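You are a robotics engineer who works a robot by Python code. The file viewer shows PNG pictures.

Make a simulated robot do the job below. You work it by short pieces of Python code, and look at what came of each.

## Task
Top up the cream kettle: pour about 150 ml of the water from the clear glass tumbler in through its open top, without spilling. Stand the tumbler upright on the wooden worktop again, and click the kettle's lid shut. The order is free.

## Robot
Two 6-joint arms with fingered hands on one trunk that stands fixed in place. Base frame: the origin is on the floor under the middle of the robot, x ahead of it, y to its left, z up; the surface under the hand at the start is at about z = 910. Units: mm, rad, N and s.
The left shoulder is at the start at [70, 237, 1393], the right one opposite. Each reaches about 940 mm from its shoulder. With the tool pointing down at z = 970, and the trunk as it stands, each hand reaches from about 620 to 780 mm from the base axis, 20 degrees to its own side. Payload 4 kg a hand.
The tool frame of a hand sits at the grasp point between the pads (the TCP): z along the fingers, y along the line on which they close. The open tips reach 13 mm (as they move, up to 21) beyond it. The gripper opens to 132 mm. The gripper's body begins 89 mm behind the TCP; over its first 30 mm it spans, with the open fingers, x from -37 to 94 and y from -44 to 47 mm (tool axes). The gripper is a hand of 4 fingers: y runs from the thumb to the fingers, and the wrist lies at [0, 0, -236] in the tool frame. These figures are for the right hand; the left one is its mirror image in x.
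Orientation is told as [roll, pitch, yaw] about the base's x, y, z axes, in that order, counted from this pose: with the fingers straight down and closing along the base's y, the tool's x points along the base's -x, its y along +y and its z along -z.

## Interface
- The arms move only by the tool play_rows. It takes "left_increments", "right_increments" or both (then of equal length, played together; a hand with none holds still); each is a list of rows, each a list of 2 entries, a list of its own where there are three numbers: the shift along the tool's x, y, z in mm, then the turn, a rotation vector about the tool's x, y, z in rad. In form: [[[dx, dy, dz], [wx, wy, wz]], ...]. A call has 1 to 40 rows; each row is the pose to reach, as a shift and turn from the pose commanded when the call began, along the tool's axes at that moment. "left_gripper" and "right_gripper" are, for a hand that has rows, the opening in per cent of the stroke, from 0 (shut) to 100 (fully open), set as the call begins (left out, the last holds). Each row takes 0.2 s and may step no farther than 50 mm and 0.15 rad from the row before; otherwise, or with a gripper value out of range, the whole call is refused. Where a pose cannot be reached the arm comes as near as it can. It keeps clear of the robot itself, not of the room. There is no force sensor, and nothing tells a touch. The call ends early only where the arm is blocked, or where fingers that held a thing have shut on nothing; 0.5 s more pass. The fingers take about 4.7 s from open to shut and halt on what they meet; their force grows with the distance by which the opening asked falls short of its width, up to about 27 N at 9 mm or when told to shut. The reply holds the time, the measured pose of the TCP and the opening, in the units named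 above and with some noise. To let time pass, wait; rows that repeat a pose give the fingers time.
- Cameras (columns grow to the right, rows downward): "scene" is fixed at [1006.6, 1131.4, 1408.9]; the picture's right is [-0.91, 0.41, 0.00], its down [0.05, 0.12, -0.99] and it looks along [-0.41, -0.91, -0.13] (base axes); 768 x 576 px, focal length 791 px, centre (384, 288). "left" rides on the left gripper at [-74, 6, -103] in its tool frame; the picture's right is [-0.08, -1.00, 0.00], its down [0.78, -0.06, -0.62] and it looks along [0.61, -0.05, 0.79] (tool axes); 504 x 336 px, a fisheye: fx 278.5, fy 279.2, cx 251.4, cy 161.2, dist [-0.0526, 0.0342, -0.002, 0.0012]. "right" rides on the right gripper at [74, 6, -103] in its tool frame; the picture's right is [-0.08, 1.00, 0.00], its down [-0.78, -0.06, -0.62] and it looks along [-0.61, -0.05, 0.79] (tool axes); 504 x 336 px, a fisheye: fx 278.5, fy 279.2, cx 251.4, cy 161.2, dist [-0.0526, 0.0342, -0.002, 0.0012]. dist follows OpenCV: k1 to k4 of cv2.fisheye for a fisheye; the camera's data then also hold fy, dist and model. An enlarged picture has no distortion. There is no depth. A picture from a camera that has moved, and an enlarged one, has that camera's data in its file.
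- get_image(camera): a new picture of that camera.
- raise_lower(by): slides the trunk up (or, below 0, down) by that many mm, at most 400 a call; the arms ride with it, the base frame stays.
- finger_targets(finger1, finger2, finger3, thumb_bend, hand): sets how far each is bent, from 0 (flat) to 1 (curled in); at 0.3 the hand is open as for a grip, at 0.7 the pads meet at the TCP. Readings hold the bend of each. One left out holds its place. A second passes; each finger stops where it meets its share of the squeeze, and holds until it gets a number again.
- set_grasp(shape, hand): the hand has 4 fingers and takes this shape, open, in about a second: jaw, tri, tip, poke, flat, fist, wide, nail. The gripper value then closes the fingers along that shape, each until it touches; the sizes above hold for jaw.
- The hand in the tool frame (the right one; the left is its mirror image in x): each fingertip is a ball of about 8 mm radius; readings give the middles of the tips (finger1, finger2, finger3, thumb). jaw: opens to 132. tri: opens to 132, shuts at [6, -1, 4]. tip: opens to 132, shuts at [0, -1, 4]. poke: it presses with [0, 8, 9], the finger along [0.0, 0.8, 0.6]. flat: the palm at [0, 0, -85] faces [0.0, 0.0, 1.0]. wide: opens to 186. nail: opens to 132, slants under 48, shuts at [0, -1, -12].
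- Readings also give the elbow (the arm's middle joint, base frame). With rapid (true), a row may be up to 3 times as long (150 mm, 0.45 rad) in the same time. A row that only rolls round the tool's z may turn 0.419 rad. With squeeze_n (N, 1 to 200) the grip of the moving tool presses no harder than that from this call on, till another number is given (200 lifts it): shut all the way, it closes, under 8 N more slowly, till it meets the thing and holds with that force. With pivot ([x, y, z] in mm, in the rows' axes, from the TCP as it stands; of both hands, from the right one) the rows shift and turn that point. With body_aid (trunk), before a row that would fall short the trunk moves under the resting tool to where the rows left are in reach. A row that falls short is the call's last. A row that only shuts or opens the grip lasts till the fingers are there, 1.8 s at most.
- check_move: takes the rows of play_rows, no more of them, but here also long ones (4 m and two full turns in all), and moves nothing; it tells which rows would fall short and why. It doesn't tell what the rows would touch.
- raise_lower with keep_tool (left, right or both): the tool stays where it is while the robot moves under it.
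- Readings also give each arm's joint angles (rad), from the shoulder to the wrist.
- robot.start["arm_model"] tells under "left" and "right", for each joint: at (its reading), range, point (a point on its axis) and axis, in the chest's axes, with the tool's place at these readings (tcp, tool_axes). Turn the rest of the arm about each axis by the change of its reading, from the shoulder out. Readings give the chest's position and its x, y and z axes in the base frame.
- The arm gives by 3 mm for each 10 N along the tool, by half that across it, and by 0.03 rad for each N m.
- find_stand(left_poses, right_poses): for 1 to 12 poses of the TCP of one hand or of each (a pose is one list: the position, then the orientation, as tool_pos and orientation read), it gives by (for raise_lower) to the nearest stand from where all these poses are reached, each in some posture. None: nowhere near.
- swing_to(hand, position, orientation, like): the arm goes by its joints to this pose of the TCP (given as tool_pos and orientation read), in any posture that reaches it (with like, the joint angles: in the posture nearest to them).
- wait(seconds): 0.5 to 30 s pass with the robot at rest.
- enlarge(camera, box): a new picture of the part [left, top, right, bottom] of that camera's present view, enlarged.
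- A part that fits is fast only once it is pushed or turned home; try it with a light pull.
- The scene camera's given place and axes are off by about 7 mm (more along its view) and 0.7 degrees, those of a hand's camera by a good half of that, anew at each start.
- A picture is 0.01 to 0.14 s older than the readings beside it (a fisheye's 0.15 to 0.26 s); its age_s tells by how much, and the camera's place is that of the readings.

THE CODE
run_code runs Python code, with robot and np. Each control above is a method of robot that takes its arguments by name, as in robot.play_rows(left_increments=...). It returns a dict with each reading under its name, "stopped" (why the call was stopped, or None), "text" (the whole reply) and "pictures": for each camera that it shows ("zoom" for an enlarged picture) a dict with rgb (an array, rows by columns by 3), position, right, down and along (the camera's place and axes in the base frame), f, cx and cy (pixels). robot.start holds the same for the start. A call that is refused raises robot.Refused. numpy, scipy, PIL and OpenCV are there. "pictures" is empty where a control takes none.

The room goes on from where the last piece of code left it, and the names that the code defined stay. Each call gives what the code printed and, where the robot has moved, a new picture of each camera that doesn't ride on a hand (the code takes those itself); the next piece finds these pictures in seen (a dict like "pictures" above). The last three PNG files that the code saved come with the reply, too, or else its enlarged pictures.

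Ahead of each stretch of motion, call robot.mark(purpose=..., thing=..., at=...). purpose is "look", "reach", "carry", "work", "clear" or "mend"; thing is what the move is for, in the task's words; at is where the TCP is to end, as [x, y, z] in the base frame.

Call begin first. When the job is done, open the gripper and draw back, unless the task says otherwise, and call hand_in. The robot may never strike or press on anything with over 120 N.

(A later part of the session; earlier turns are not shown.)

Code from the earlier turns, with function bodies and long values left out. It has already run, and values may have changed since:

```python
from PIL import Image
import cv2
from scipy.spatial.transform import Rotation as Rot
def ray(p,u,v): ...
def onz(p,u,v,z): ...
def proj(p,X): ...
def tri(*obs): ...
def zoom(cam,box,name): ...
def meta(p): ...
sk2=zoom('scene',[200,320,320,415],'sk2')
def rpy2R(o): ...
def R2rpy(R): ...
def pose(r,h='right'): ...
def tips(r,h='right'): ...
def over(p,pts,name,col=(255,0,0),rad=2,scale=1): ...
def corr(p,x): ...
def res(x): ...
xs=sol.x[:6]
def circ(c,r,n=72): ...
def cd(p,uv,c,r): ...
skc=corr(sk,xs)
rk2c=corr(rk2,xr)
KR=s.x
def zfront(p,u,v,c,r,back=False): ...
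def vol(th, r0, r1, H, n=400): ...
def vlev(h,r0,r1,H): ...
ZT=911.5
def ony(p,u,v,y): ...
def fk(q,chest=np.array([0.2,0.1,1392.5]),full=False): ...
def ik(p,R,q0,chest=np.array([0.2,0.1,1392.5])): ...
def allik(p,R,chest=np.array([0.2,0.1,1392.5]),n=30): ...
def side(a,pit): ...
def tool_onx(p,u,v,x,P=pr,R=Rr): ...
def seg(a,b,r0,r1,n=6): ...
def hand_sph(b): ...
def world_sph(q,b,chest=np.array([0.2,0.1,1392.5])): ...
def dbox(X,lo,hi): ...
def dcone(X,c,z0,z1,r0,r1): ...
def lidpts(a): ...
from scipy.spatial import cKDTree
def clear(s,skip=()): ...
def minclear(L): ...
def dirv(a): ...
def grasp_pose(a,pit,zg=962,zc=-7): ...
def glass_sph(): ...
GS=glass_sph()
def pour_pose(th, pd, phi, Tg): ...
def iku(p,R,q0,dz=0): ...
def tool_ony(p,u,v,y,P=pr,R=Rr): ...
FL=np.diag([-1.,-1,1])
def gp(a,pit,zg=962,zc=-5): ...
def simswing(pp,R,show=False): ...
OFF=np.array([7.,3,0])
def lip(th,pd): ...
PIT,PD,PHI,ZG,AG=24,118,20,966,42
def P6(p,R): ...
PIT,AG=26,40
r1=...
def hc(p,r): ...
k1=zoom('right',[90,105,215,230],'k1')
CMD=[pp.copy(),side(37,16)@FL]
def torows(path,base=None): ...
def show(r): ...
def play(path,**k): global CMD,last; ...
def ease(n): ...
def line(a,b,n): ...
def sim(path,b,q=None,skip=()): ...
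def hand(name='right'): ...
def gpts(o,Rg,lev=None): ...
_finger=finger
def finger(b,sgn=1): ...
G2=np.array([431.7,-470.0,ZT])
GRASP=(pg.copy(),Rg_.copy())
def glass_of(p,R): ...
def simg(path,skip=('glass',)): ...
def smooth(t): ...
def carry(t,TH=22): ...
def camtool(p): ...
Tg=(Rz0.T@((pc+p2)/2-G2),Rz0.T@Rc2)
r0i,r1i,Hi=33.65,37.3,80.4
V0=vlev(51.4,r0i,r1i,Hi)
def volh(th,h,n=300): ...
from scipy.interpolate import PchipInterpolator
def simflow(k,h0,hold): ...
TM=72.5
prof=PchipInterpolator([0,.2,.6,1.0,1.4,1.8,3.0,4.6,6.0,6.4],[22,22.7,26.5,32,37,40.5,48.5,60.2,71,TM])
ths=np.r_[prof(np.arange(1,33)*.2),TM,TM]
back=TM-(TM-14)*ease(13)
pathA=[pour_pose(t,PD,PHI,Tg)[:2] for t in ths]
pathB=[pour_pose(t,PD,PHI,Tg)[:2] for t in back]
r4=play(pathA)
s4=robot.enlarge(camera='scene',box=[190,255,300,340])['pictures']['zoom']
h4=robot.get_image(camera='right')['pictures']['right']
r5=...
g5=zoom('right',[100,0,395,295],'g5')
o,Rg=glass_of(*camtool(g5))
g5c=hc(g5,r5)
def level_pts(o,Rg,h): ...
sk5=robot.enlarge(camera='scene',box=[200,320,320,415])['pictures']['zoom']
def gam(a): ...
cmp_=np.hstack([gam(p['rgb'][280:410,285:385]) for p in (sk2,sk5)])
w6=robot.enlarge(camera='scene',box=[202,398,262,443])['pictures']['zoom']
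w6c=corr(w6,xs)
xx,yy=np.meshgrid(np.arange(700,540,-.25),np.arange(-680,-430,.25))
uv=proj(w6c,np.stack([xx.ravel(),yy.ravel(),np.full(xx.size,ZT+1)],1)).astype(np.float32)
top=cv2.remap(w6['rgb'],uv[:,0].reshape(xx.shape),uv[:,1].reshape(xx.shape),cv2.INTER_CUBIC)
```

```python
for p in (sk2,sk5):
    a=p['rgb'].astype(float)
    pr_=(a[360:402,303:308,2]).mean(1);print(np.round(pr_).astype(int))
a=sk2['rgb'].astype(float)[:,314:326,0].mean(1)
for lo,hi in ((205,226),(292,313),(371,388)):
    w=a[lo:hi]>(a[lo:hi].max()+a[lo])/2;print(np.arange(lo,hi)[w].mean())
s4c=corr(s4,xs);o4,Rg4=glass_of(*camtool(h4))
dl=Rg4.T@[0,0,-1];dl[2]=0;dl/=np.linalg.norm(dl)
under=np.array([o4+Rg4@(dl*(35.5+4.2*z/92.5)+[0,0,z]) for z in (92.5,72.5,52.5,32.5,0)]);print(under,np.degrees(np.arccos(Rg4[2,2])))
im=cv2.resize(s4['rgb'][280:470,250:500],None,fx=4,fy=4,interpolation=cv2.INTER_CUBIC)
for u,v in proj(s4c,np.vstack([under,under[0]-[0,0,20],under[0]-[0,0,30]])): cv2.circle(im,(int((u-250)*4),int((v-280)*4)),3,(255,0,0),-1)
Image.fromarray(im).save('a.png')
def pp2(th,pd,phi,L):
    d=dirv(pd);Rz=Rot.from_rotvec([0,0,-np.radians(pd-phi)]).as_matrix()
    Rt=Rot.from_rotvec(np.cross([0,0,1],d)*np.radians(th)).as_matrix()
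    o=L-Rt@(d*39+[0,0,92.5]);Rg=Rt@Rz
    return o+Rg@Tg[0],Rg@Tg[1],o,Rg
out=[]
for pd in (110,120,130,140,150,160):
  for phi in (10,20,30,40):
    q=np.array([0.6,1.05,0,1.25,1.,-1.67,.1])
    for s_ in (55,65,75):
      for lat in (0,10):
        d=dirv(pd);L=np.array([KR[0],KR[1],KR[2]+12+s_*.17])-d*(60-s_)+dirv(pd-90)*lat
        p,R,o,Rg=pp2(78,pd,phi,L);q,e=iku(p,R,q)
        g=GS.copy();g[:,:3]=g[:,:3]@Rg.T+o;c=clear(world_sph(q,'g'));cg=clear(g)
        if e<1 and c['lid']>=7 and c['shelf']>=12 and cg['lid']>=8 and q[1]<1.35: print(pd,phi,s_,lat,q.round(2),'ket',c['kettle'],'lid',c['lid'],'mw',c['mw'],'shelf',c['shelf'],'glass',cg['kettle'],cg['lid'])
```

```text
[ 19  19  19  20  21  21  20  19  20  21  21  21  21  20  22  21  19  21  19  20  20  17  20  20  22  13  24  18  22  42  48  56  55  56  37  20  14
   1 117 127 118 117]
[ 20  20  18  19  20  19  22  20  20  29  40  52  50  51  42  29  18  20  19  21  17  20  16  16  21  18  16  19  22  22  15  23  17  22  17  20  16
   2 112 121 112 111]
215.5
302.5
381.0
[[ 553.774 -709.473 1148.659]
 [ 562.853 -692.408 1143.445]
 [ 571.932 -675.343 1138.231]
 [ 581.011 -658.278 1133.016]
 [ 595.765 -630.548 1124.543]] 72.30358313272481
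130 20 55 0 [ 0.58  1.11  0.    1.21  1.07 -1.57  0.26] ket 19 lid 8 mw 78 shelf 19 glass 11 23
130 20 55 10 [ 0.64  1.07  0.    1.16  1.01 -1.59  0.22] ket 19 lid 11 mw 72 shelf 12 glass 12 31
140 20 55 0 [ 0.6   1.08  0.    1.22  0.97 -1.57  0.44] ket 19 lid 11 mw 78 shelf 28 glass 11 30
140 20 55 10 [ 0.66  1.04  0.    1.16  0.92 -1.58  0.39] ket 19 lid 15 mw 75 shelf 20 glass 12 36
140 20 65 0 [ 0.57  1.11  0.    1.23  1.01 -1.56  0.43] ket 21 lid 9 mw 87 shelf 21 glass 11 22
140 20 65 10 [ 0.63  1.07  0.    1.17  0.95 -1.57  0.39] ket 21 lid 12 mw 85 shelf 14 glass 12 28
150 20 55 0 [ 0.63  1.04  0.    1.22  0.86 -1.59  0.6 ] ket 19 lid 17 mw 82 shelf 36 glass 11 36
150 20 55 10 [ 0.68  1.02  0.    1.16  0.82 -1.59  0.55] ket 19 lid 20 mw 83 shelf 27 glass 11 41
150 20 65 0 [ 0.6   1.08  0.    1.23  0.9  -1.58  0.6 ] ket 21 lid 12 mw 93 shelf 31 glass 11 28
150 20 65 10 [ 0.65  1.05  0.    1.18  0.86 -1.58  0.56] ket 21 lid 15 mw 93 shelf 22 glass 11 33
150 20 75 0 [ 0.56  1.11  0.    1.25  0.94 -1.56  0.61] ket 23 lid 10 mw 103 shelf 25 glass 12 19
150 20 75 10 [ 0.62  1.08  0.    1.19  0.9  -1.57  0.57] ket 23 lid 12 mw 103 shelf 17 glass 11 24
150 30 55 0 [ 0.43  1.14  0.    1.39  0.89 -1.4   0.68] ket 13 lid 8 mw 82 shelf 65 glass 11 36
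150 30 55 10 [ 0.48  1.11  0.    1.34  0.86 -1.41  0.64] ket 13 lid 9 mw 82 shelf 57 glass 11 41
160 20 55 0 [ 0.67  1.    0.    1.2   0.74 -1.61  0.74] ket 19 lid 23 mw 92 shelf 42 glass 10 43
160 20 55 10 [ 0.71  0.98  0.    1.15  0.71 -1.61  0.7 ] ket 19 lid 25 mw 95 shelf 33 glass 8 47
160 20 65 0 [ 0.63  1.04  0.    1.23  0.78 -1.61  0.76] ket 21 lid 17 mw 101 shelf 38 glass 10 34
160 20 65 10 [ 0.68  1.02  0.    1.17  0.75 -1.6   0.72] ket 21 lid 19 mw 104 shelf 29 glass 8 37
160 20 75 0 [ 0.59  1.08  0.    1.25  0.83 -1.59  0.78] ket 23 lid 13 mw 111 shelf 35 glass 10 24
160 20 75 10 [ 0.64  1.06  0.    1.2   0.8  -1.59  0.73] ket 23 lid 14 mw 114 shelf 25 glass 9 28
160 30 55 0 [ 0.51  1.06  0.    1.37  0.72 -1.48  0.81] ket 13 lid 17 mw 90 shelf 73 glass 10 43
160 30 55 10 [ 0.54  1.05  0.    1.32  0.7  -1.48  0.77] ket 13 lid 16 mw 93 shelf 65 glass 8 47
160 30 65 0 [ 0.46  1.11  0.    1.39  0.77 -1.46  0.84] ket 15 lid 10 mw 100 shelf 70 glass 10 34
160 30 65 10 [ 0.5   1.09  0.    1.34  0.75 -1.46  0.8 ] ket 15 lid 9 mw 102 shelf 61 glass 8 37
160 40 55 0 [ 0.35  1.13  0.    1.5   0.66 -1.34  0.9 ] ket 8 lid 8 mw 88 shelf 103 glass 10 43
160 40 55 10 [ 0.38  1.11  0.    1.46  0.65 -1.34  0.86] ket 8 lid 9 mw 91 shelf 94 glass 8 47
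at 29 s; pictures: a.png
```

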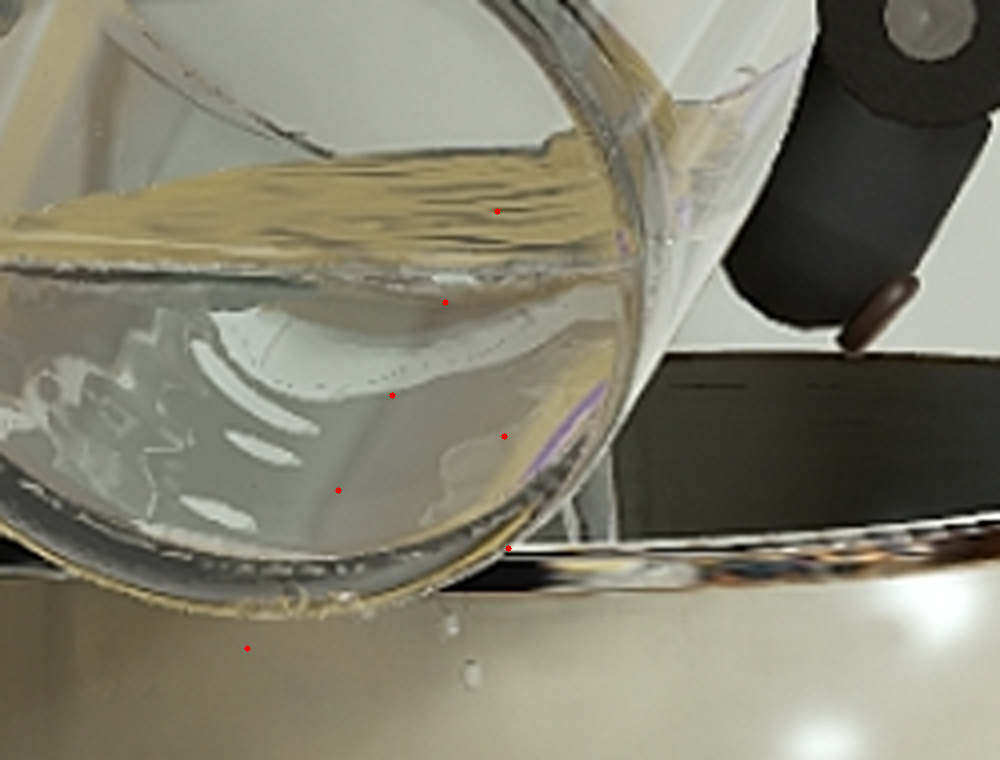

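```python
hs=np.linspace(0,14,15);TH_=np.arange(10,86,1.);VT=np.array([[volh(np.radians(t),x,120) for x in hs] for t in TH_])
def flow(V,aa,k,h0):
    tt=np.arange(len(aa))*.2
    for t in np.arange(0,tt[-1],.01):
        a=np.interp(t,tt,aa)-.2;i=int(a-10);f=a-10-i;h=np.interp(V,VT[i]*(1-f)+VT[i+1]*f,hs)
        V-=k*max(h-h0,0)**2/np.sqrt(np.sin(np.radians(a)))*.01
    return V
from scipy.optimize import brentq
a1=np.r_[22,ths,TM,TM,TM,back]
mods=[(brentq(lambda k:flow(V0,a1,k,h0)-52,.1,30),h0) for h0 in (0,1.5,3,3.8)];print(mods)
def prof2(T2,nh): return np.r_[14+(T2-14)*ease(14),[T2]*nh,T2-(T2-14)*ease(13)]
for T2 in (76,77,78):
    for nh in (3,5,7): print(T2,nh,[round(52-flow(52,np.r_[14,prof2(T2,nh)],k,h0),1) for k,h0 in mods])
def top_pose(th):
    pd=PD+(136-PD)*smooth((th-25)/45)
    s=float(PchipInterpolator([14,38,60,68,80],[11.1,36,54,58,58])(th));h=float(PchipInterpolator([14,38,52,60,68,78,80],[86.9,60,48,41,33,23,22])(th))
    w=smooth((th-25)/45);d=dirv(pd)
    L=np.array([KR[0],KR[1],KR[2]+h])+OFF*(1-w)+dirv(pd-90)*4*w-d*(60-s)
    return pp2(th,pd,PHI,L)[:2]
path=[top_pose(t) for t in prof2(77,6)]
print(top_pose(14)[0]-CMD[0])
Q=sim(path,'g',skip=('glass',));simg(path)
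print(max(Rot.from_matrix(a[1].T@b[1]).magnitude() for a,b in zip(path,path[1:])))
print(robot.check_move(right_increments=torows(path))['text'])
```

```text
[(0.4434861193118598, 0), (0.8134521652628208, 1.5), (2.467290571588182, 3), (13.085951391281782, 3.8)]
76 3 [np.float64(13.7), np.float64(12.5), np.float64(11.9), np.float64(12.4)]
76 5 [np.float64(15.9), np.float64(14.3), np.float64(13.1), np.float64(12.9)]
76 7 [np.float64(17.6), np.float64(15.7), np.float64(13.9), np.float64(13.2)]
77 3 [np.float64(16.4), np.float64(15.4), np.float64(15.2), np.float64(15.9)]
77 5 [np.float64(18.8), np.float64(17.4), np.float64(16.4), np.float64(16.3)]
77 7 [np.float64(20.6), np.float64(18.8), np.float64(17.3), np.float64(16.6)]
78 3 [np.float64(19.1), np.float64(18.3), np.float64(18.4), np.float64(19.2)]
78 5 [np.float64(21.6), np.float64(20.4), np.float64(19.7), np.float64(19.7)]
78 7 [np.float64(23.5), np.float64(21.9), np.float64(20.5), np.float64(19.9)]
[0. 0. 0.]
qmin [ 0.621  0.511  0.     1.195 -0.513 -1.916 -0.344] qmax [ 0.796  1.072  0.     1.377  0.97  -1.594  0.345] dq [0.047 0.064 0.    0.052 0.156 0.066 0.103]
{'top': 216, 'mug': 176, 'mw': 42, 'kettle': 21, 'lid': 13, 'shelf': 22, 'cupb': 134, 'wall': 187, 'spoon': 203, 'tap': 216}
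glass {'top': 202, 'mug': 204, 'mw': 62, 'kettle': 11, 'lid': 28, 'shelf': 174, 'cupb': 269, 'wall': 196, 'spoon': 316, 'tap': 559}
0.14699617791551964
every row is in reach
right fingertips at the last pose, as now bent (base frame): [[633.0, -642.0, 1162.0], [629.0, -656.0, 1180.0], [623.0, -670.0, 1198.0], [546.0, -642.0, 1174.0]]
at 29 s; pictures: scene
```

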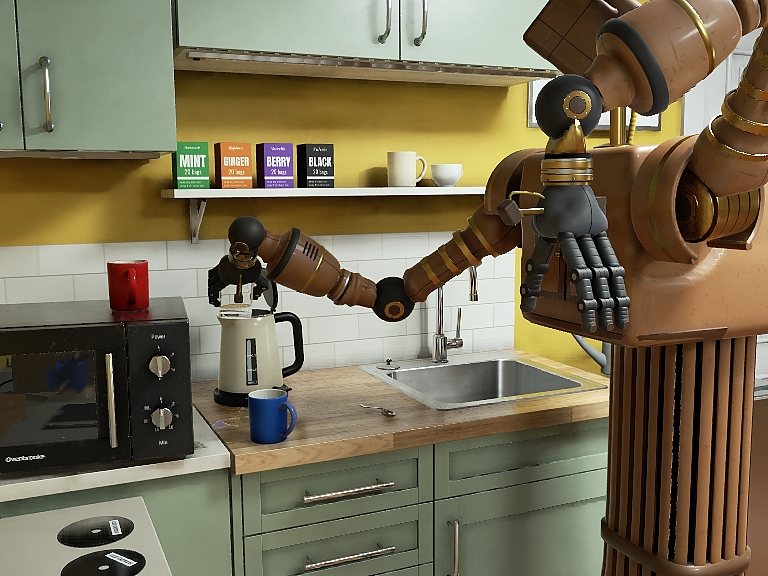

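```python
aa=np.r_[14+63*ease(15),[77]*4,77-63*ease(14)]
print([round(52-flow(52,np.r_[14,aa],k,h0),1) for k,h0 in mods])
path=[top_pose(t) for t in aa]
robot.mark(purpose='work',thing='water from the clear glass tumbler into the cream kettle',at=[float(v) for v in path[-1][0]])
r6=play(path)
g6=robot.enlarge(camera='right',box=[100,0,395,295])['pictures']['zoom']
o,Rg=glass_of(*camtool(g6));g6c=hc(g6,r6)
over(g6c,np.vstack([level_pts(o,Rg,9.5)]),'g6',rad=1,scale=2)
sk6=robot.enlarge(camera='scene',box=[200,320,320,415])['pictures']['zoom']
print(np.round(sk6['rgb'].astype(float)[360:402,303:308,2].mean(1)).astype(int))
Image.fromarray(np.hstack([gam(p['rgb'][280:410,285:385]) for p in (sk2,sk5,sk6)])).resize((1500,650),Image.BICUBIC).save('cmp.png')
w7=zoom('scene',[190,375,300,455],'w7')
```

```text
[np.float64(17.9), np.float64(16.7), np.float64(16.0), np.float64(16.2)]
t 35.7 stopped None pos [ 588.6 -646.2 1179.6] err [-1.45   0.247 -0.255] [ 0.     0.002 -0.001] open 64.7 bend [0.51, 0.51, 0.53, 0.5] 
 tips [[23.4, 39.8, 4.7], [0.1, 40.9, 4.6], [-23.2, 37.3, 5.4], [0.1, -43.8, 3.0]] 
 q [0.721, 0.511, 0.0, 1.36, -0.513, -1.869, -0.346] chest [-0.7, 0.1, 1392.6]
[ 20  20  19  19  20  27  44  52  53  53  42  31  17  18  17  19  19  20  19  20  16  20  16  18  22  19  17  19  21  22  15  22  16  22  17  20  16
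   2 112 121 112 112]
at 36 s; pictures: scene, g6.png, cmp.png, w7.png
```

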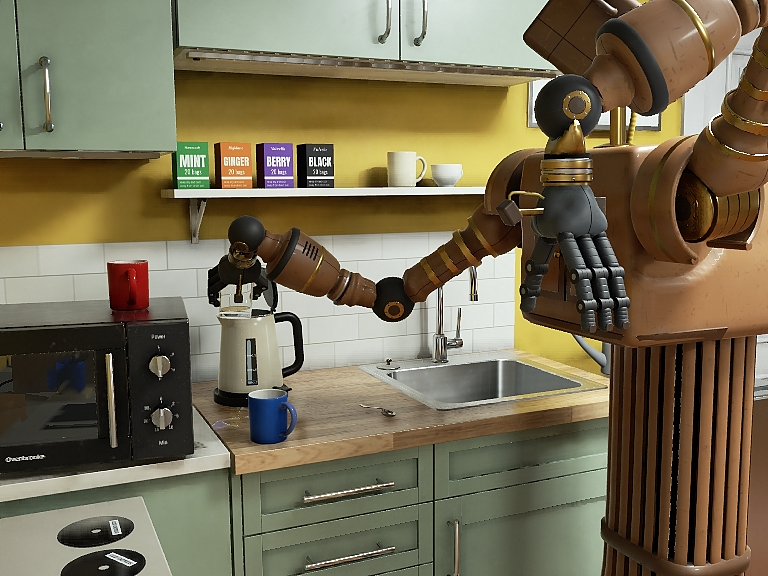

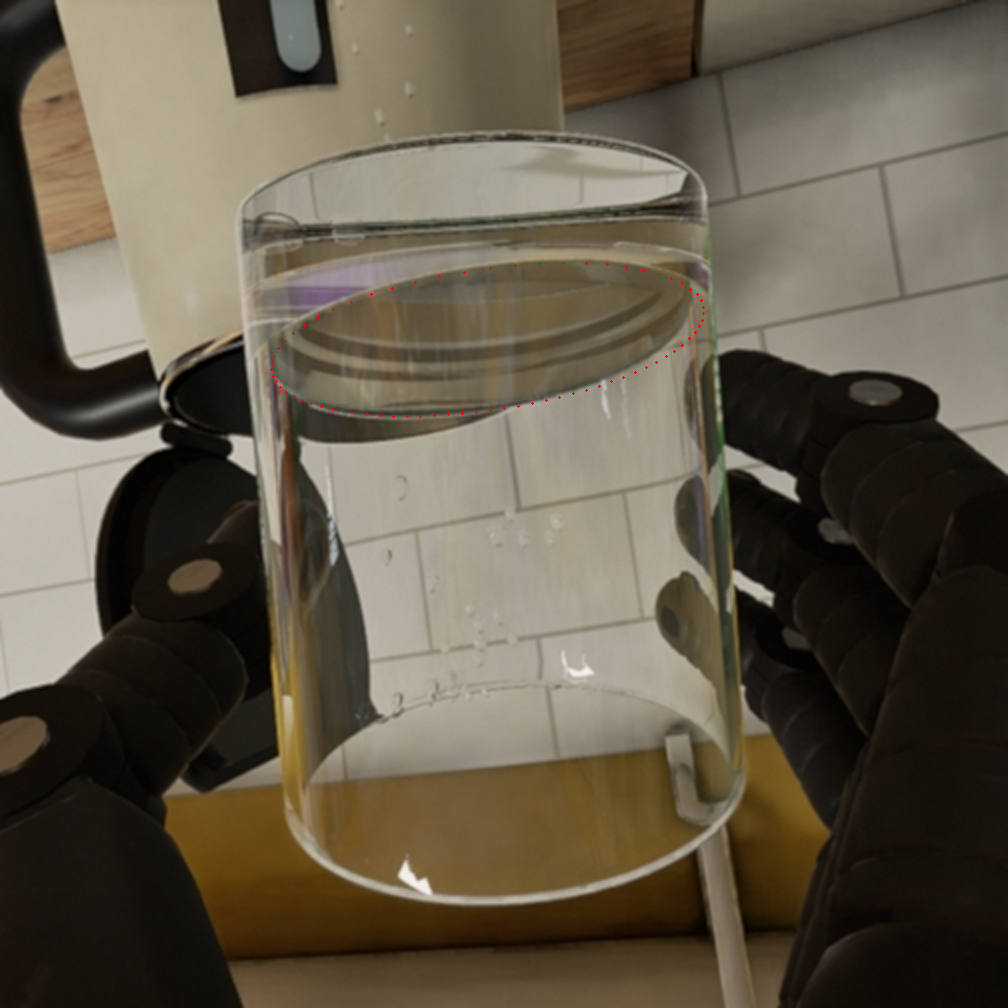

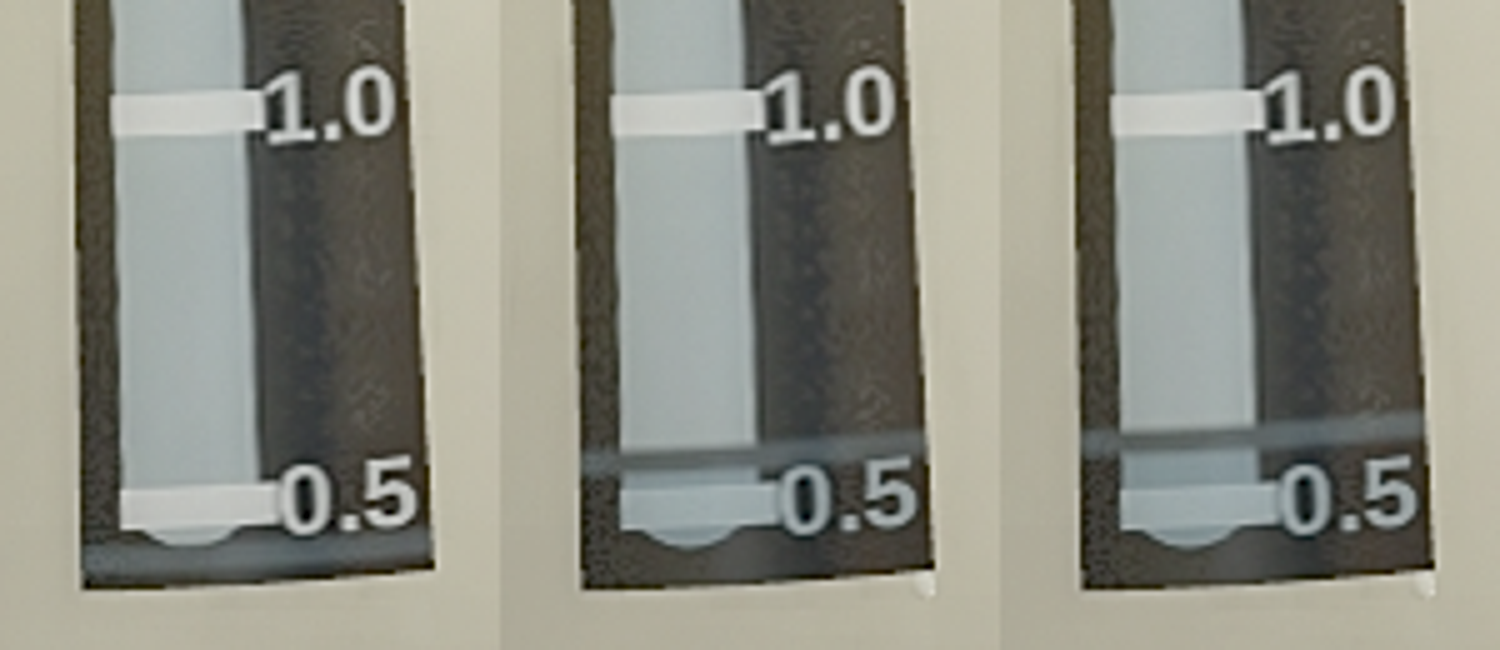

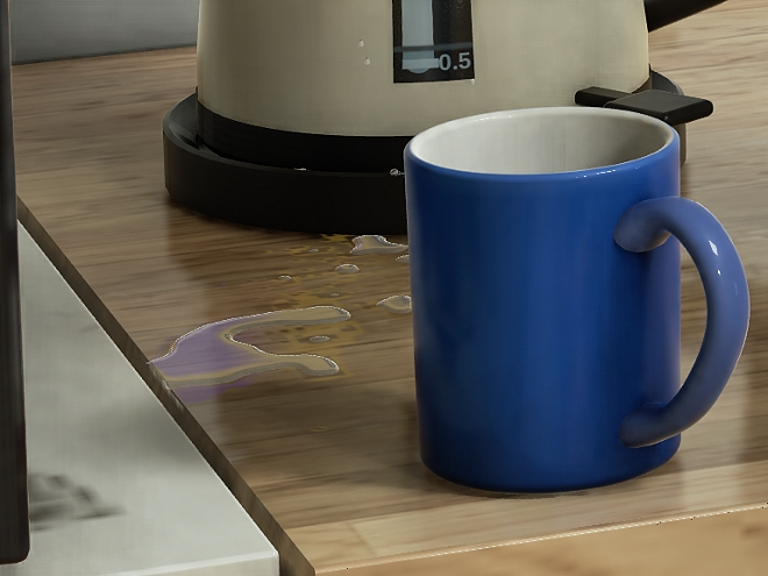

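```python
ts=1-ease(23)
path=[carry(t,14) for t in ts]
dlt=GRASP[0]+[0,0,0.1]-path[-1][0];dR=Rot.from_matrix(GRASP[1]@path[-1][1].T).as_rotvec();print(dlt,dR,carry(1,14)[0]-CMD[0])
path=[(p+dlt*(1-t),Rot.from_rotvec(dR*(1-t)).as_matrix()@R) for (p,R),t in zip(path,ts)]
sim(path,'g',skip=('glass',));simg(path);print([round(p[2],1) for p,R in path[-6:]])
robot.mark(purpose='carry',thing='clear glass tumbler',at=[float(v) for v in path[-1][0]])
r7=play(path)
s7=zoom('scene',[288,360,368,435],'s7')
over(corr(s7,xs),gpts(G2,np.eye(3)),'s7',rad=1)
g7=zoom('right',[100,0,395,295],'g7');over(hc(g7,r7),gpts(G2,np.eye(3)),'g7',rad=1,scale=2)
k1c=hc(k1,r1)
print('knob',tri((skc,504.5,144.5),(rk2c,186,221),(k1c,209.5,387.5)))
print('hinge',tri((skc,488,369),(rk2c,326,171),(k1c,211,217.5),(g5c,111,220)))
print('corner',tri((skc,464,85),(rk2c,291,306),(k1c,329,435),(g5c,99,388)))
```

```text
[-0.02   0.532  0.427] [ 0.004  0.003 -0.   ] [0. 0. 0.]
qmin [-0.523  0.497  0.     1.365 -0.615 -1.863 -0.504] qmax [ 0.715  0.659  0.     2.242 -0.402 -1.01  -0.275] dq [0.1   0.035 0.    0.094 0.048 0.078 0.035]
{'top': 9, 'mug': 67, 'mw': 42, 'kettle': 48, 'lid': 52, 'shelf': 185, 'cupb': 194, 'wall': 272, 'spoon': 36, 'tap': 176}
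glass {'top': 0, 'mug': 86, 'mw': 74, 'kettle': 19, 'lid': 54, 'shelf': 198, 'cupb': 270, 'wall': 262, 'spoon': 63, 'tap': 477}
[np.float64(1002.6), np.float64(989.8), np.float64(979.1), np.float64(970.9), np.float64(965.7), np.float64(963.9)]
t 40.8 stopped None pos [ 435.4 -472.3  963.9] err [-1.056 -0.4   -0.008] [-0.002 -0.002  0.   ] open 64.7 bend [0.51, 0.51, 0.53, 0.5] 
 tips [[23.4, 39.8, 4.7], [0.1, 40.9, 4.6], [-23.2, 37.3, 5.4], [0.1, -43.8, 3.0]] 
 q [-0.524, 0.496, 0.0, 2.121, -0.621, -1.004, -0.276] chest [-0.1, 0.6, 1392.1]
knob (array([ 463.511, -730.41 , 1204.007]), [0.8, 1.6, 1.4])
hinge (array([ 478.612, -721.025, 1127.391]), [4.6, 5.3, 2.2, 9.4])
corner (array([ 489.721, -688.793, 1228.309]), [0.9, 2.5, 1.7, 2.1])
at 41 s; pictures: scene, s7.png, g7.png
```

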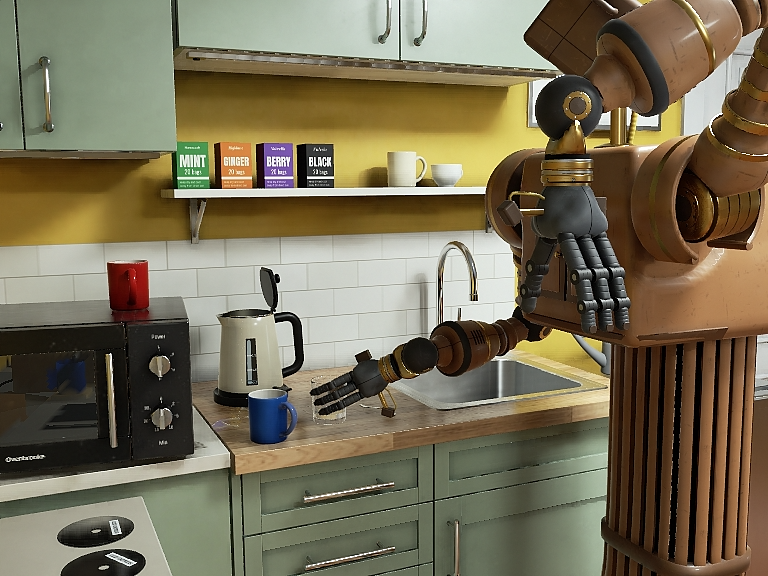

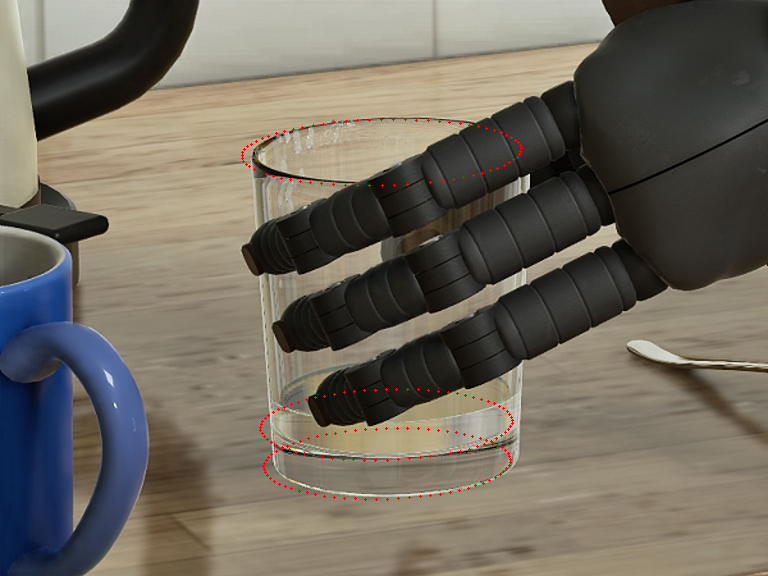

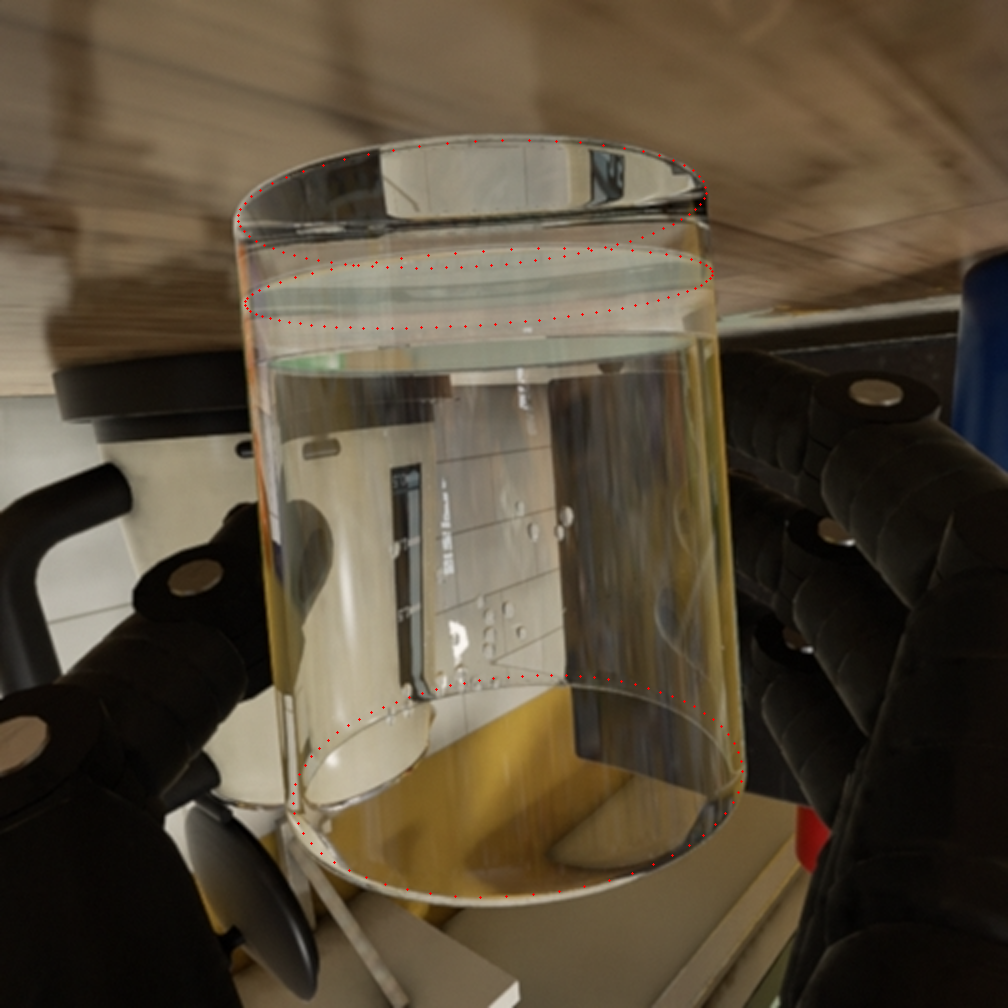

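```python
def finger(b,sgn=1):
    if b=='g': return np.array([[30,-90],[57,-49],[53,-16],[42,5.]]) if sgn>0 else np.array([[-30,-90],[-57,-49],[-47,-18],[-44,3.]])
    if b=='h': return np.array([[30,-90],[56,-47],[62,-15],[61,7.]]) if sgn>0 else np.array([[-30,-90],[-55,-47],[-63,-15],[-63,6.]])
    return _finger(b,sgn)
HG=np.array([475.5,-730,1127.2]);KN=np.array([463.8,-730.2,1203.9])
def lid_ax(a): a=np.radians(a);return np.array([np.cos(a),0,np.sin(a)]),np.array([-np.sin(a),0,np.cos(a)])
e_,n_=lid_ax(83);KS,KNn=(KN-HG)@e_,(KN-HG)@n_;print(KS,KNn)
TT=np.array([0,-63,6.])
def lid_pose(a,gap=0,hd=70,pit=28):
    e,n=lid_ax(a);c=HG+e*KS+n*(KNn+4.5+10+gap)+[0,-2,0]
    R=side(hd,pit)@FL;return c-R@TT,R
q=np.array([0.3,.8,0,1.8,-.3,-1.6,-.4])
for a,gap in ((83,14),(83,0),(70,0),(55,0),(40,0),(20,0),(0,0),(0,-6)):
    p,R=lid_pose(a,gap);q,e=iku(p,R,q);s=world_sph(q,'h');c=clear(s)
    lp=lidpts(np.radians(a))[:-13];d=(cKDTree(lp).query(s[:,:3])[0]-s[:,3])
    print(a,gap,p.round(),q,round(e,1),'ket',c['kettle'],'mw',c['mw'],'shelf',c['shelf'],'lidplate',d.min().round(1),d.argmin())
def tolid(t):
    p0,R0_=GRASP;p3,R3=lid_pose(83,12)
    p1=p0+[6,-6,135];p2_=p3-dirv(88)*130+[0,0,5]
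    p=(1-t)**3*p0+3*(1-t)**2*t*p1+3*(1-t)*t*t*p2_+t**3*p3
    return p,side(AG+(70-AG)*smooth((t-.1)/.8),PIT+2*t-12*np.sin(np.pi*smooth((t-.15)/.85)))@FL
path=[tolid(t) for t in ease(20)]
Q=sim(path,'h');print(Q[::2])
```

```text
74.70241851304921 20.960168613378272
83 14 [ 493. -705. 1210.] [-0.201  1.571  0.     1.919  0.413 -1.494  0.17 ] 3.5 ket 53 mw 143 shelf 103 lidplate 33.1 71
83 0 [ 507. -705. 1208.] [-0.002  1.311  0.     1.886  0.242 -1.569 -0.089] 0.0 ket 52 mw 132 shelf 138 lidplate 21.6 71
70 0 [ 525. -705. 1212.] [ 0.149  1.139  0.     1.833  0.116 -1.6   -0.271] 0.0 ket 57 mw 115 shelf 135 lidplate 21.6 71
55 0 [ 547. -705. 1212.] [ 0.267  1.001  0.     1.763  0.001 -1.595 -0.404] 0.0 ket 59 mw 93 shelf 136 lidplate 21.6 71
40 0 [ 567. -705. 1205.] [ 0.349  0.897  0.     1.69  -0.092 -1.566 -0.485] 0.0 ket 58 mw 72 shelf 140 lidplate 21.6 71
20 0 [ 591. -705. 1189.] [ 0.417  0.795  0.     1.594 -0.188 -1.507 -0.535] 0.0 ket 51 mw 46 shelf 150 lidplate 21.6 71
0 0 [ 608. -705. 1165.] [ 0.446  0.727  0.     1.511 -0.256 -1.443 -0.54 ] 0.0 ket 29 mw 29 shelf 167 lidplate 21.6 71
0 -6 [ 608. -705. 1159.] [ 0.439  0.723  0.     1.505 -0.261 -1.433 -0.532] 0.0 ket 23 mw 28 shelf 171 lidplate 15.6 71
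IK 1.449253098390536 [ 494.781 -702.654 1210.036]
IK 1.935952964609474 [ 494.886 -705.475 1209.946]
qmin [-0.525  0.507  0.     1.917 -0.609 -1.747 -0.28 ] qmax [-0.025  1.571  0.     2.326  0.414 -1.018  0.172] dq [0.095 0.147 0.    0.052 0.143 0.086 0.122]
{'top': 12, 'mug': 55, 'mw': 142, 'kettle': 53, 'lid': 13, 'shelf': 103, 'cupb': 256, 'wall': 209, 'spoon': 37, 'tap': 118, 'glass': 9}
[[-0.521  0.507  0.     2.13  -0.609 -1.018 -0.279]
 [-0.524  0.57   0.     2.186 -0.555 -1.083 -0.278]
 [-0.52   0.715  0.     2.267 -0.453 -1.206 -0.238]
 [-0.474  0.849  0.     2.322 -0.388 -1.359 -0.174]
 [-0.366  0.863  0.     2.314 -0.431 -1.489 -0.184]
 [-0.22   0.883  0.     2.253 -0.425 -1.615 -0.219]
 [-0.084  1.013  0.     2.167 -0.217 -1.73  -0.189]
 [-0.025  1.193  0.     2.063  0.063 -1.728 -0.097]
 [-0.092  1.403  0.     1.978  0.288 -1.609  0.04 ]
 [-0.201  1.571  0.     1.925  0.413 -1.496  0.172]]
at 41 s; pictures: none, as the robot has not moved
```

```python
def lp_(a,gap=0): return lid_pose(a,gap,hd=74+9*a/83,pit=27-5*a/83)
def tolid(t):
    p0,R0_=GRASP;p3,R3=lp_(83,10)
    p1=p0+[10,-8,135];p2_=p3-dirv(90)*130+[0,0,0]
    p=(1-t)**3*p0+3*(1-t)**2*t*p1+3*(1-t)*t*t*p2_+t**3*p3
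    return p,side(AG+(83-AG)*np.clip((t-.08)/.92,0,1)**1.1,PIT-4*t-8*np.sin(np.pi*smooth((t-.1)/.9)))@FL
pathL=[tolid(t) for t in ease(18)]
Q=sim(pathL,'h');print(Q[::2])
q=Q[-1]
for a,gap in ((83,10),(83,0),(70,0),(55,0),(40,0),(20,0),(0,0),(0,-6)):
    p,R=lp_(a,gap);q,e=iku(p,R,q);s=world_sph(q,'h');c=clear(s)
    lp=lidpts(np.radians(a))[:-13];d=(cKDTree(lp).query(s[:,:3])[0]-s[:,3])
    print(a,gap,p.round(),q,round(e,1),'ket',c['kettle'],'mw',c['mw'],'shelf',c['shelf'],'lidplate',d.min().round(1),d.argmin())
print(robot.check_move(right_increments=torows(pathL+[lp_(a) for a in np.linspace(83,0,10)]))['text'])
```

```text
qmin [-0.523  0.508  0.     1.766 -0.608 -1.757 -0.299] qmax [ 0.23   0.971  0.     2.285 -0.192 -1.019 -0.262] dq [0.077 0.055 0.    0.073 0.078 0.089 0.01 ]
{'top': 12, 'mug': 55, 'mw': 134, 'kettle': 50, 'lid': 11, 'shelf': 144, 'cupb': 268, 'wall': 208, 'spoon': 37, 'tap': 155, 'glass': 9}
[[-0.521  0.508  0.     2.131 -0.608 -1.019 -0.279]
 [-0.523  0.583  0.     2.193 -0.553 -1.092 -0.273]
 [-0.467  0.657  0.     2.263 -0.497 -1.259 -0.272]
 [-0.362  0.715  0.     2.285 -0.493 -1.425 -0.269]
 [-0.227  0.782  0.     2.241 -0.485 -1.562 -0.27 ]
 [-0.074  0.887  0.     2.145 -0.364 -1.686 -0.263]
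 [ 0.069  0.96   0.     2.007 -0.228 -1.75  -0.267]
 [ 0.172  0.971  0.     1.868 -0.192 -1.754 -0.287]
 [ 0.223  0.963  0.     1.779 -0.207 -1.74  -0.298]]
83 10 [ 501. -719. 1209.] [ 0.23   0.961  0.     1.766 -0.211 -1.737 -0.299] 0.0 ket 53 mw 134 shelf 144 lidplate 25.3 57
83 0 [ 511. -719. 1208.] [ 0.272  0.913  0.     1.732 -0.259 -1.719 -0.339] 0.0 ket 51 mw 124 shelf 145 lidplate 16.2 58
70 0 [ 529. -717. 1212.] [ 0.336  0.866  0.     1.693 -0.284 -1.688 -0.4  ] 0.0 ket 55 mw 107 shelf 142 lidplate 21.6 71
55 0 [ 550. -716. 1211.] [ 0.399  0.812  0.     1.639 -0.313 -1.645 -0.455] 0.0 ket 56 mw 87 shelf 141 lidplate 21.6 71
40 0 [ 571. -714. 1205.] [ 0.448  0.763  0.     1.582 -0.336 -1.596 -0.493] 0.0 ket 52 mw 67 shelf 144 lidplate 21.6 71
20 0 [ 593. -712. 1189.] [ 0.487  0.712  0.     1.509 -0.352 -1.526 -0.518] 0.0 ket 48 mw 44 shelf 153 lidplate 21.6 71
0 0 [ 609. -709. 1165.] [ 0.494  0.68   0.     1.452 -0.35  -1.459 -0.521] 0.0 ket 29 mw 28 shelf 168 lidplate 21.6 71
0 -6 [ 609. -709. 1159.] [ 0.487  0.676  0.     1.446 -0.355 -1.449 -0.513] 0.0 ket 23 mw 27 shelf 172 lidplate 15.6 71
every row is in reach
right fingertips at the last pose, as now bent (base frame): [[646.0, -693.0, 1143.0], [649.0, -703.0, 1163.0], [649.0, -714.0, 1184.0], [568.0, -724.0, 1164.0]]
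at 41 s; pictures: scene
```

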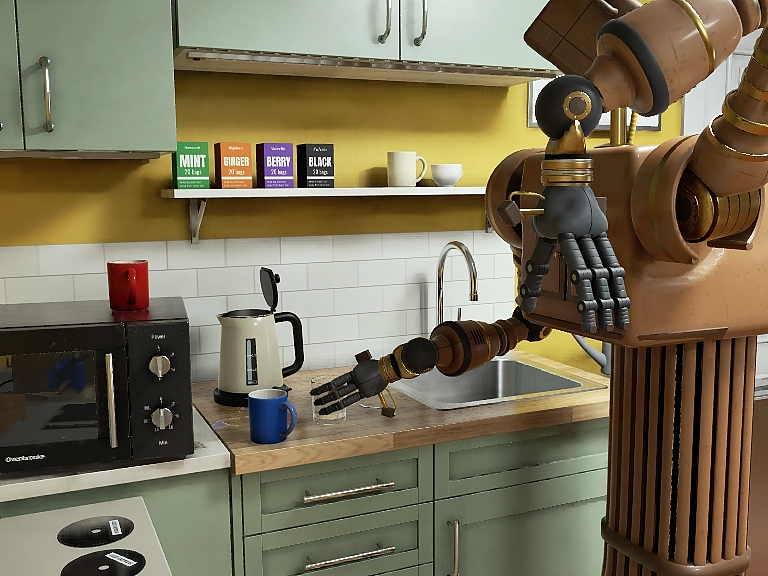

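```python
robot.mark(purpose='clear',thing='clear glass tumbler',at=[float(v) for v in CMD[0]])
r8=play([(CMD[0],CMD[1])],right_gripper=80)
if r8['right_opening']>98:
    TT=np.array(r8['right_fingertips'][3],float) if r8['right_opening']>104 else TT
    pathL=[tolid(t) for t in ease(18)]
    robot.mark(purpose='reach',thing="kettle's lid",at=[float(v) for v in pathL[-1][0]])
    r9=play(pathL)
    H9=hand()
    s9=zoom('scene',[195,235,335,340],'s9')
    s9b=zoom('scene',[240,360,400,450],'s9b')
    print(tips(r9))
```

```text
t 42.3 stopped None pos [ 435.1 -472.5  963.4] err [-1.356 -0.6   -0.508] [-0.003 -0.004  0.001] open 105.1 bend [0.38, 0.38, 0.38, 0.39] 
 tips [[23.7, 60.8, 5.3], [-0.3, 61.1, 5.3], [-23.0, 60.5, 5.7], [0.1, -61.6, 4.1]] 
 q [-0.525, 0.497, 0.0, 2.121, -0.623, -1.004, -0.272] chest [-0.2, 0.5, 1392.1]
t 46.4 stopped None pos [ 498.5 -720.6 1208.2] err [-1.665  0.157 -0.314] [0.003 0.001 0.006] open 105.2 bend [0.38, 0.38, 0.38, 0.38] 
 tips [[23.7, 60.8, 5.3], [-0.3, 61.1, 5.3], [-23.0, 60.5, 5.7], [0.1, -62.9, 4.1]] 
 q [0.215, 0.979, 0.0, 1.772, -0.188, -1.733, -0.286] chest [0.0, -0.6, 1393.4]
[[ 558.281 -708.849 1184.229]
 [ 559.741 -717.789 1206.456]
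 [ 560.293 -726.725 1227.328]
 [ 436.592 -732.35  1206.585]]
at 46 s; pictures: scene, right.png, s9.png, s9b.png
```

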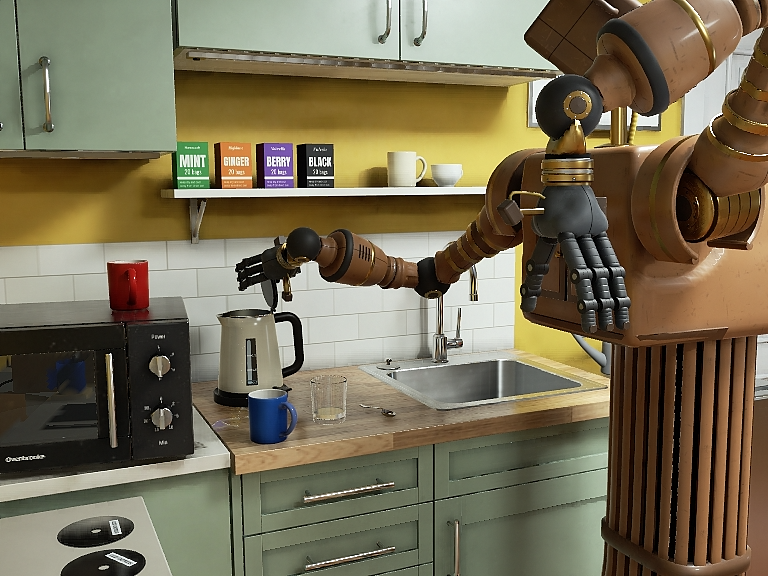

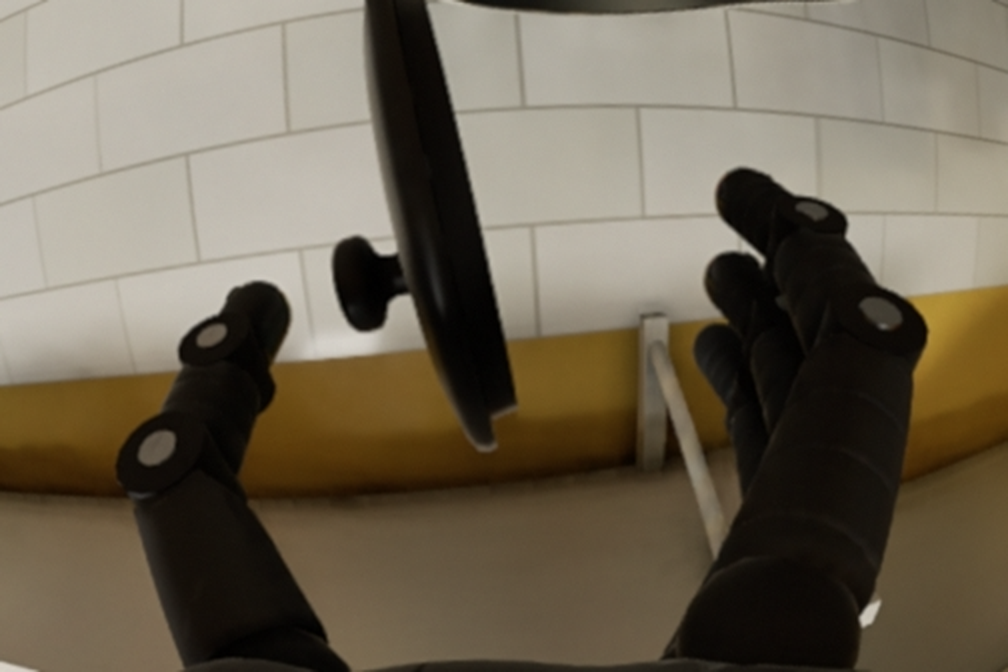

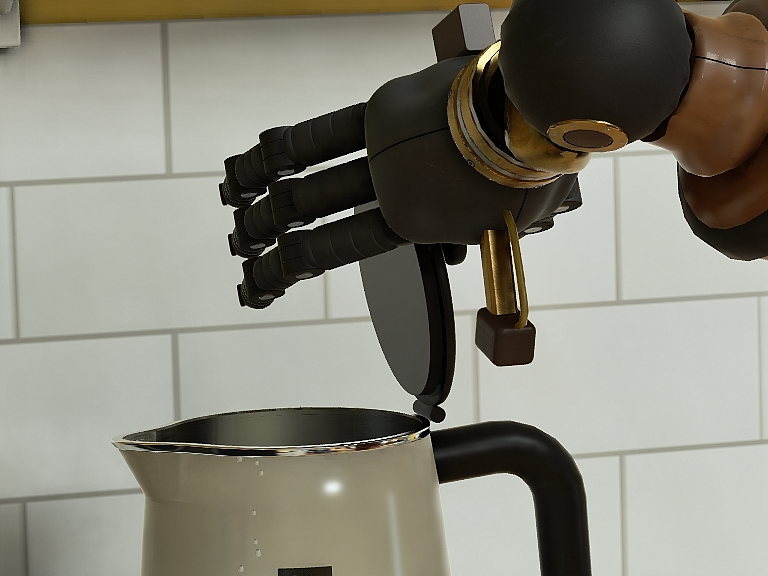

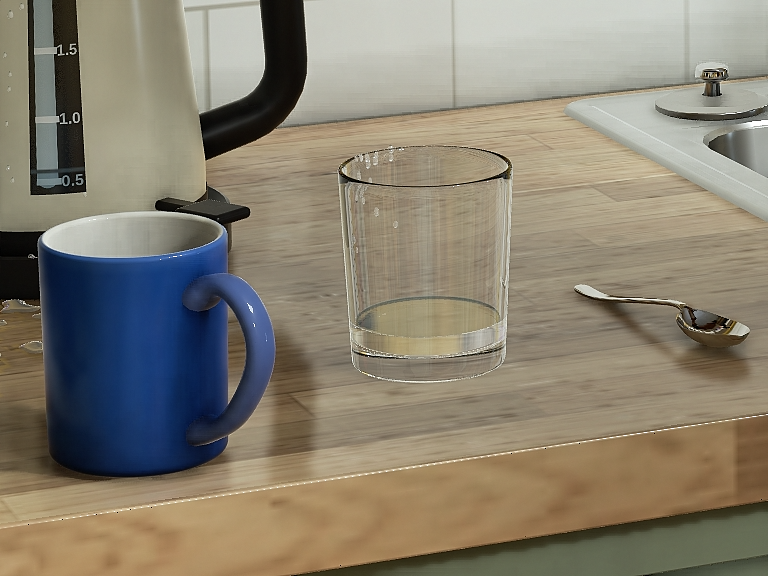

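```python
print(proj(H9,KN)*2,proj(H9,tips(r9)[3])*2)
print(tri((H9,179,141.7),(skc,504.5,144.5),(rk2c,186,221),(k1c,209.5,387.5)))
print('knob',ony(H9,179,141.7,-730.3),'top',ony(H9,167.7,143.5,-730.3),'ends',ony(H9,178,118,-730.3),ony(H9,184,165.5,-730.3))
z9=zoom('right',[100,0,330,230],'z9');z9c=hc(z9,r9)
def lidoutline(a):
    e,n=lid_ax(a);o=[]
    for t in np.arange(0,6.28,.06):
        for r,nn,sm_ in ((60,-3,104),(60,2,104),(55,-10,99)):
            s_=min(61.5+r*np.cos(t),sm_);o.append(HG+e*s_+[0,r*np.sin(t),0]+n*nn)
    return np.array(o+[KN])
over(z9c,lidoutline(83),'z9',rad=1,scale=2);over(skc,lidoutline(83),'a',rad=1)
```

```text
[[347.654 282.85 ]] [[253.353 302.423]]
(array([ 464.274, -730.811, 1204.126]), [2.1, 1.4, 1.0, 2.0])
knob [ 466.42 -730.3  1204.34] top [ 460.461 -730.3   1204.628] ends [ 467.319 -730.3   1192.461] [ 467.367 -730.3   1216.837]
at 46 s; pictures: z9.png, a.png
```

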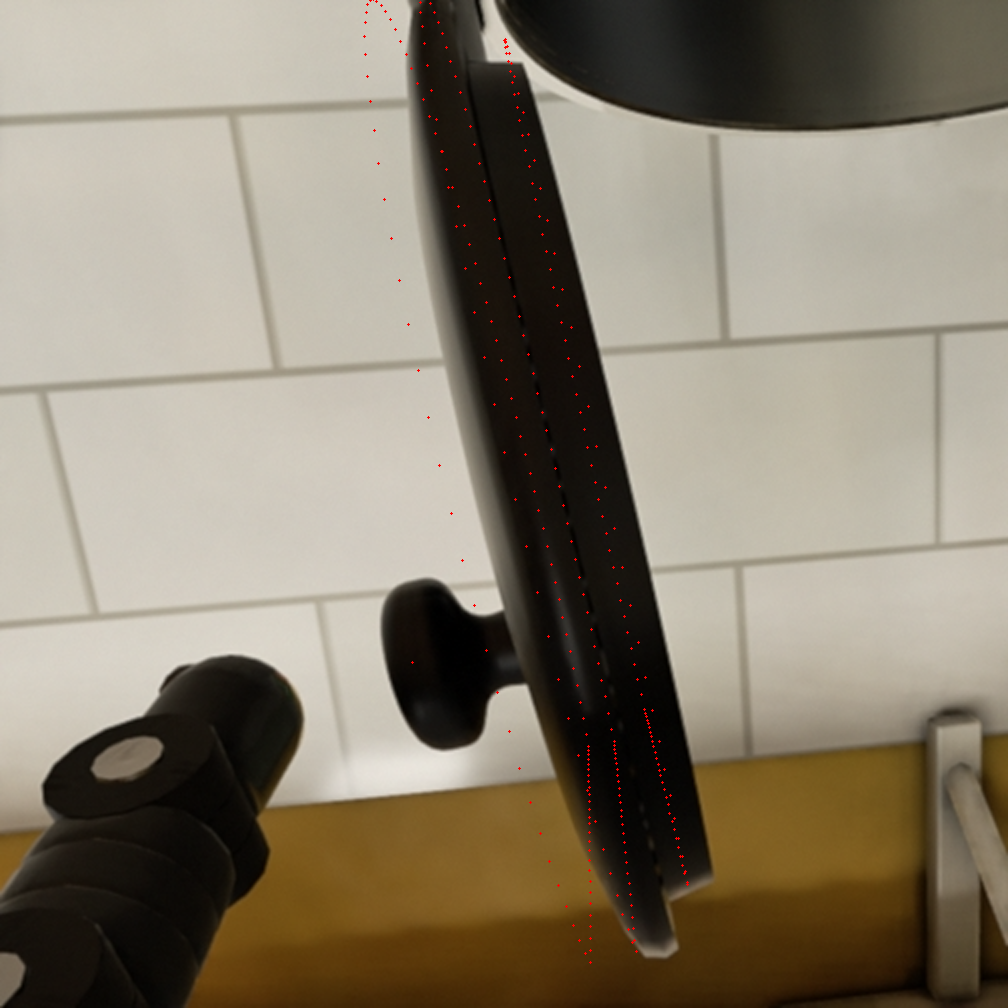

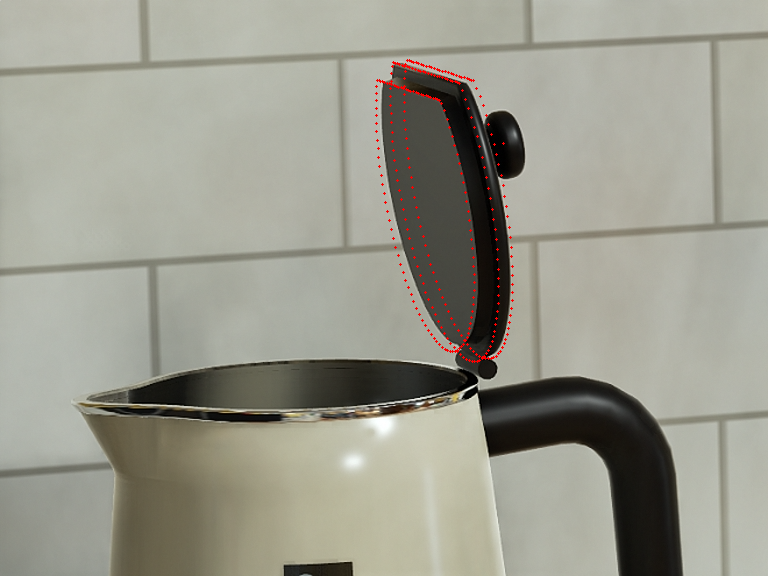

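```python
def arc(u):
    # u: way in mm; 10 mm run-up, the arc, then the press
    La=np.radians(83)*83
    if u<10: p,R=lp_(83,10-u)
    elif u<10+La: p,R=lp_(83*(1-(u-10)/La))
    else: p,R=lp_(0,-(u-10-La))
    return p+np.array([2.,0,0])*min(u/30,1),R
Lt=10+np.radians(83)*83+3
path=[arc(Lt*t) for t in ease(17)]
robot.mark(purpose='work',thing="kettle's lid",at=[float(v) for v in path[-1][0]])
r10=play(path)
print(tips(r10)[3])
H10=hand()
z10=zoom('right',[20,0,270,250],'z10');Image.fromarray(gam(z10['rgb'])).resize((1008,1008),Image.BICUBIC).save('z10.png')
s10=zoom('scene',[205,278,315,360],'s10')
```

```text
t 50.1 stopped None pos [ 611.4 -710.1 1163.8] err [0.978 1.453 2.189] [-0.002 -0.002  0.001] open 105.5 bend [0.38, 0.38, 0.38, 0.38] 
 tips [[23.7, 60.8, 5.3], [-0.3, 61.1, 5.3], [-23.0, 60.5, 5.7], [0.1, -62.9, 4.1]] 
 q [0.496, 0.679, 0.0, 1.438, -0.354, -1.445, -0.517] chest [-1.3, -0.6, 1393.1]
[ 551.96  -730.982 1161.773]
at 50 s; pictures: scene, right.png, z10.png, s10.png
```

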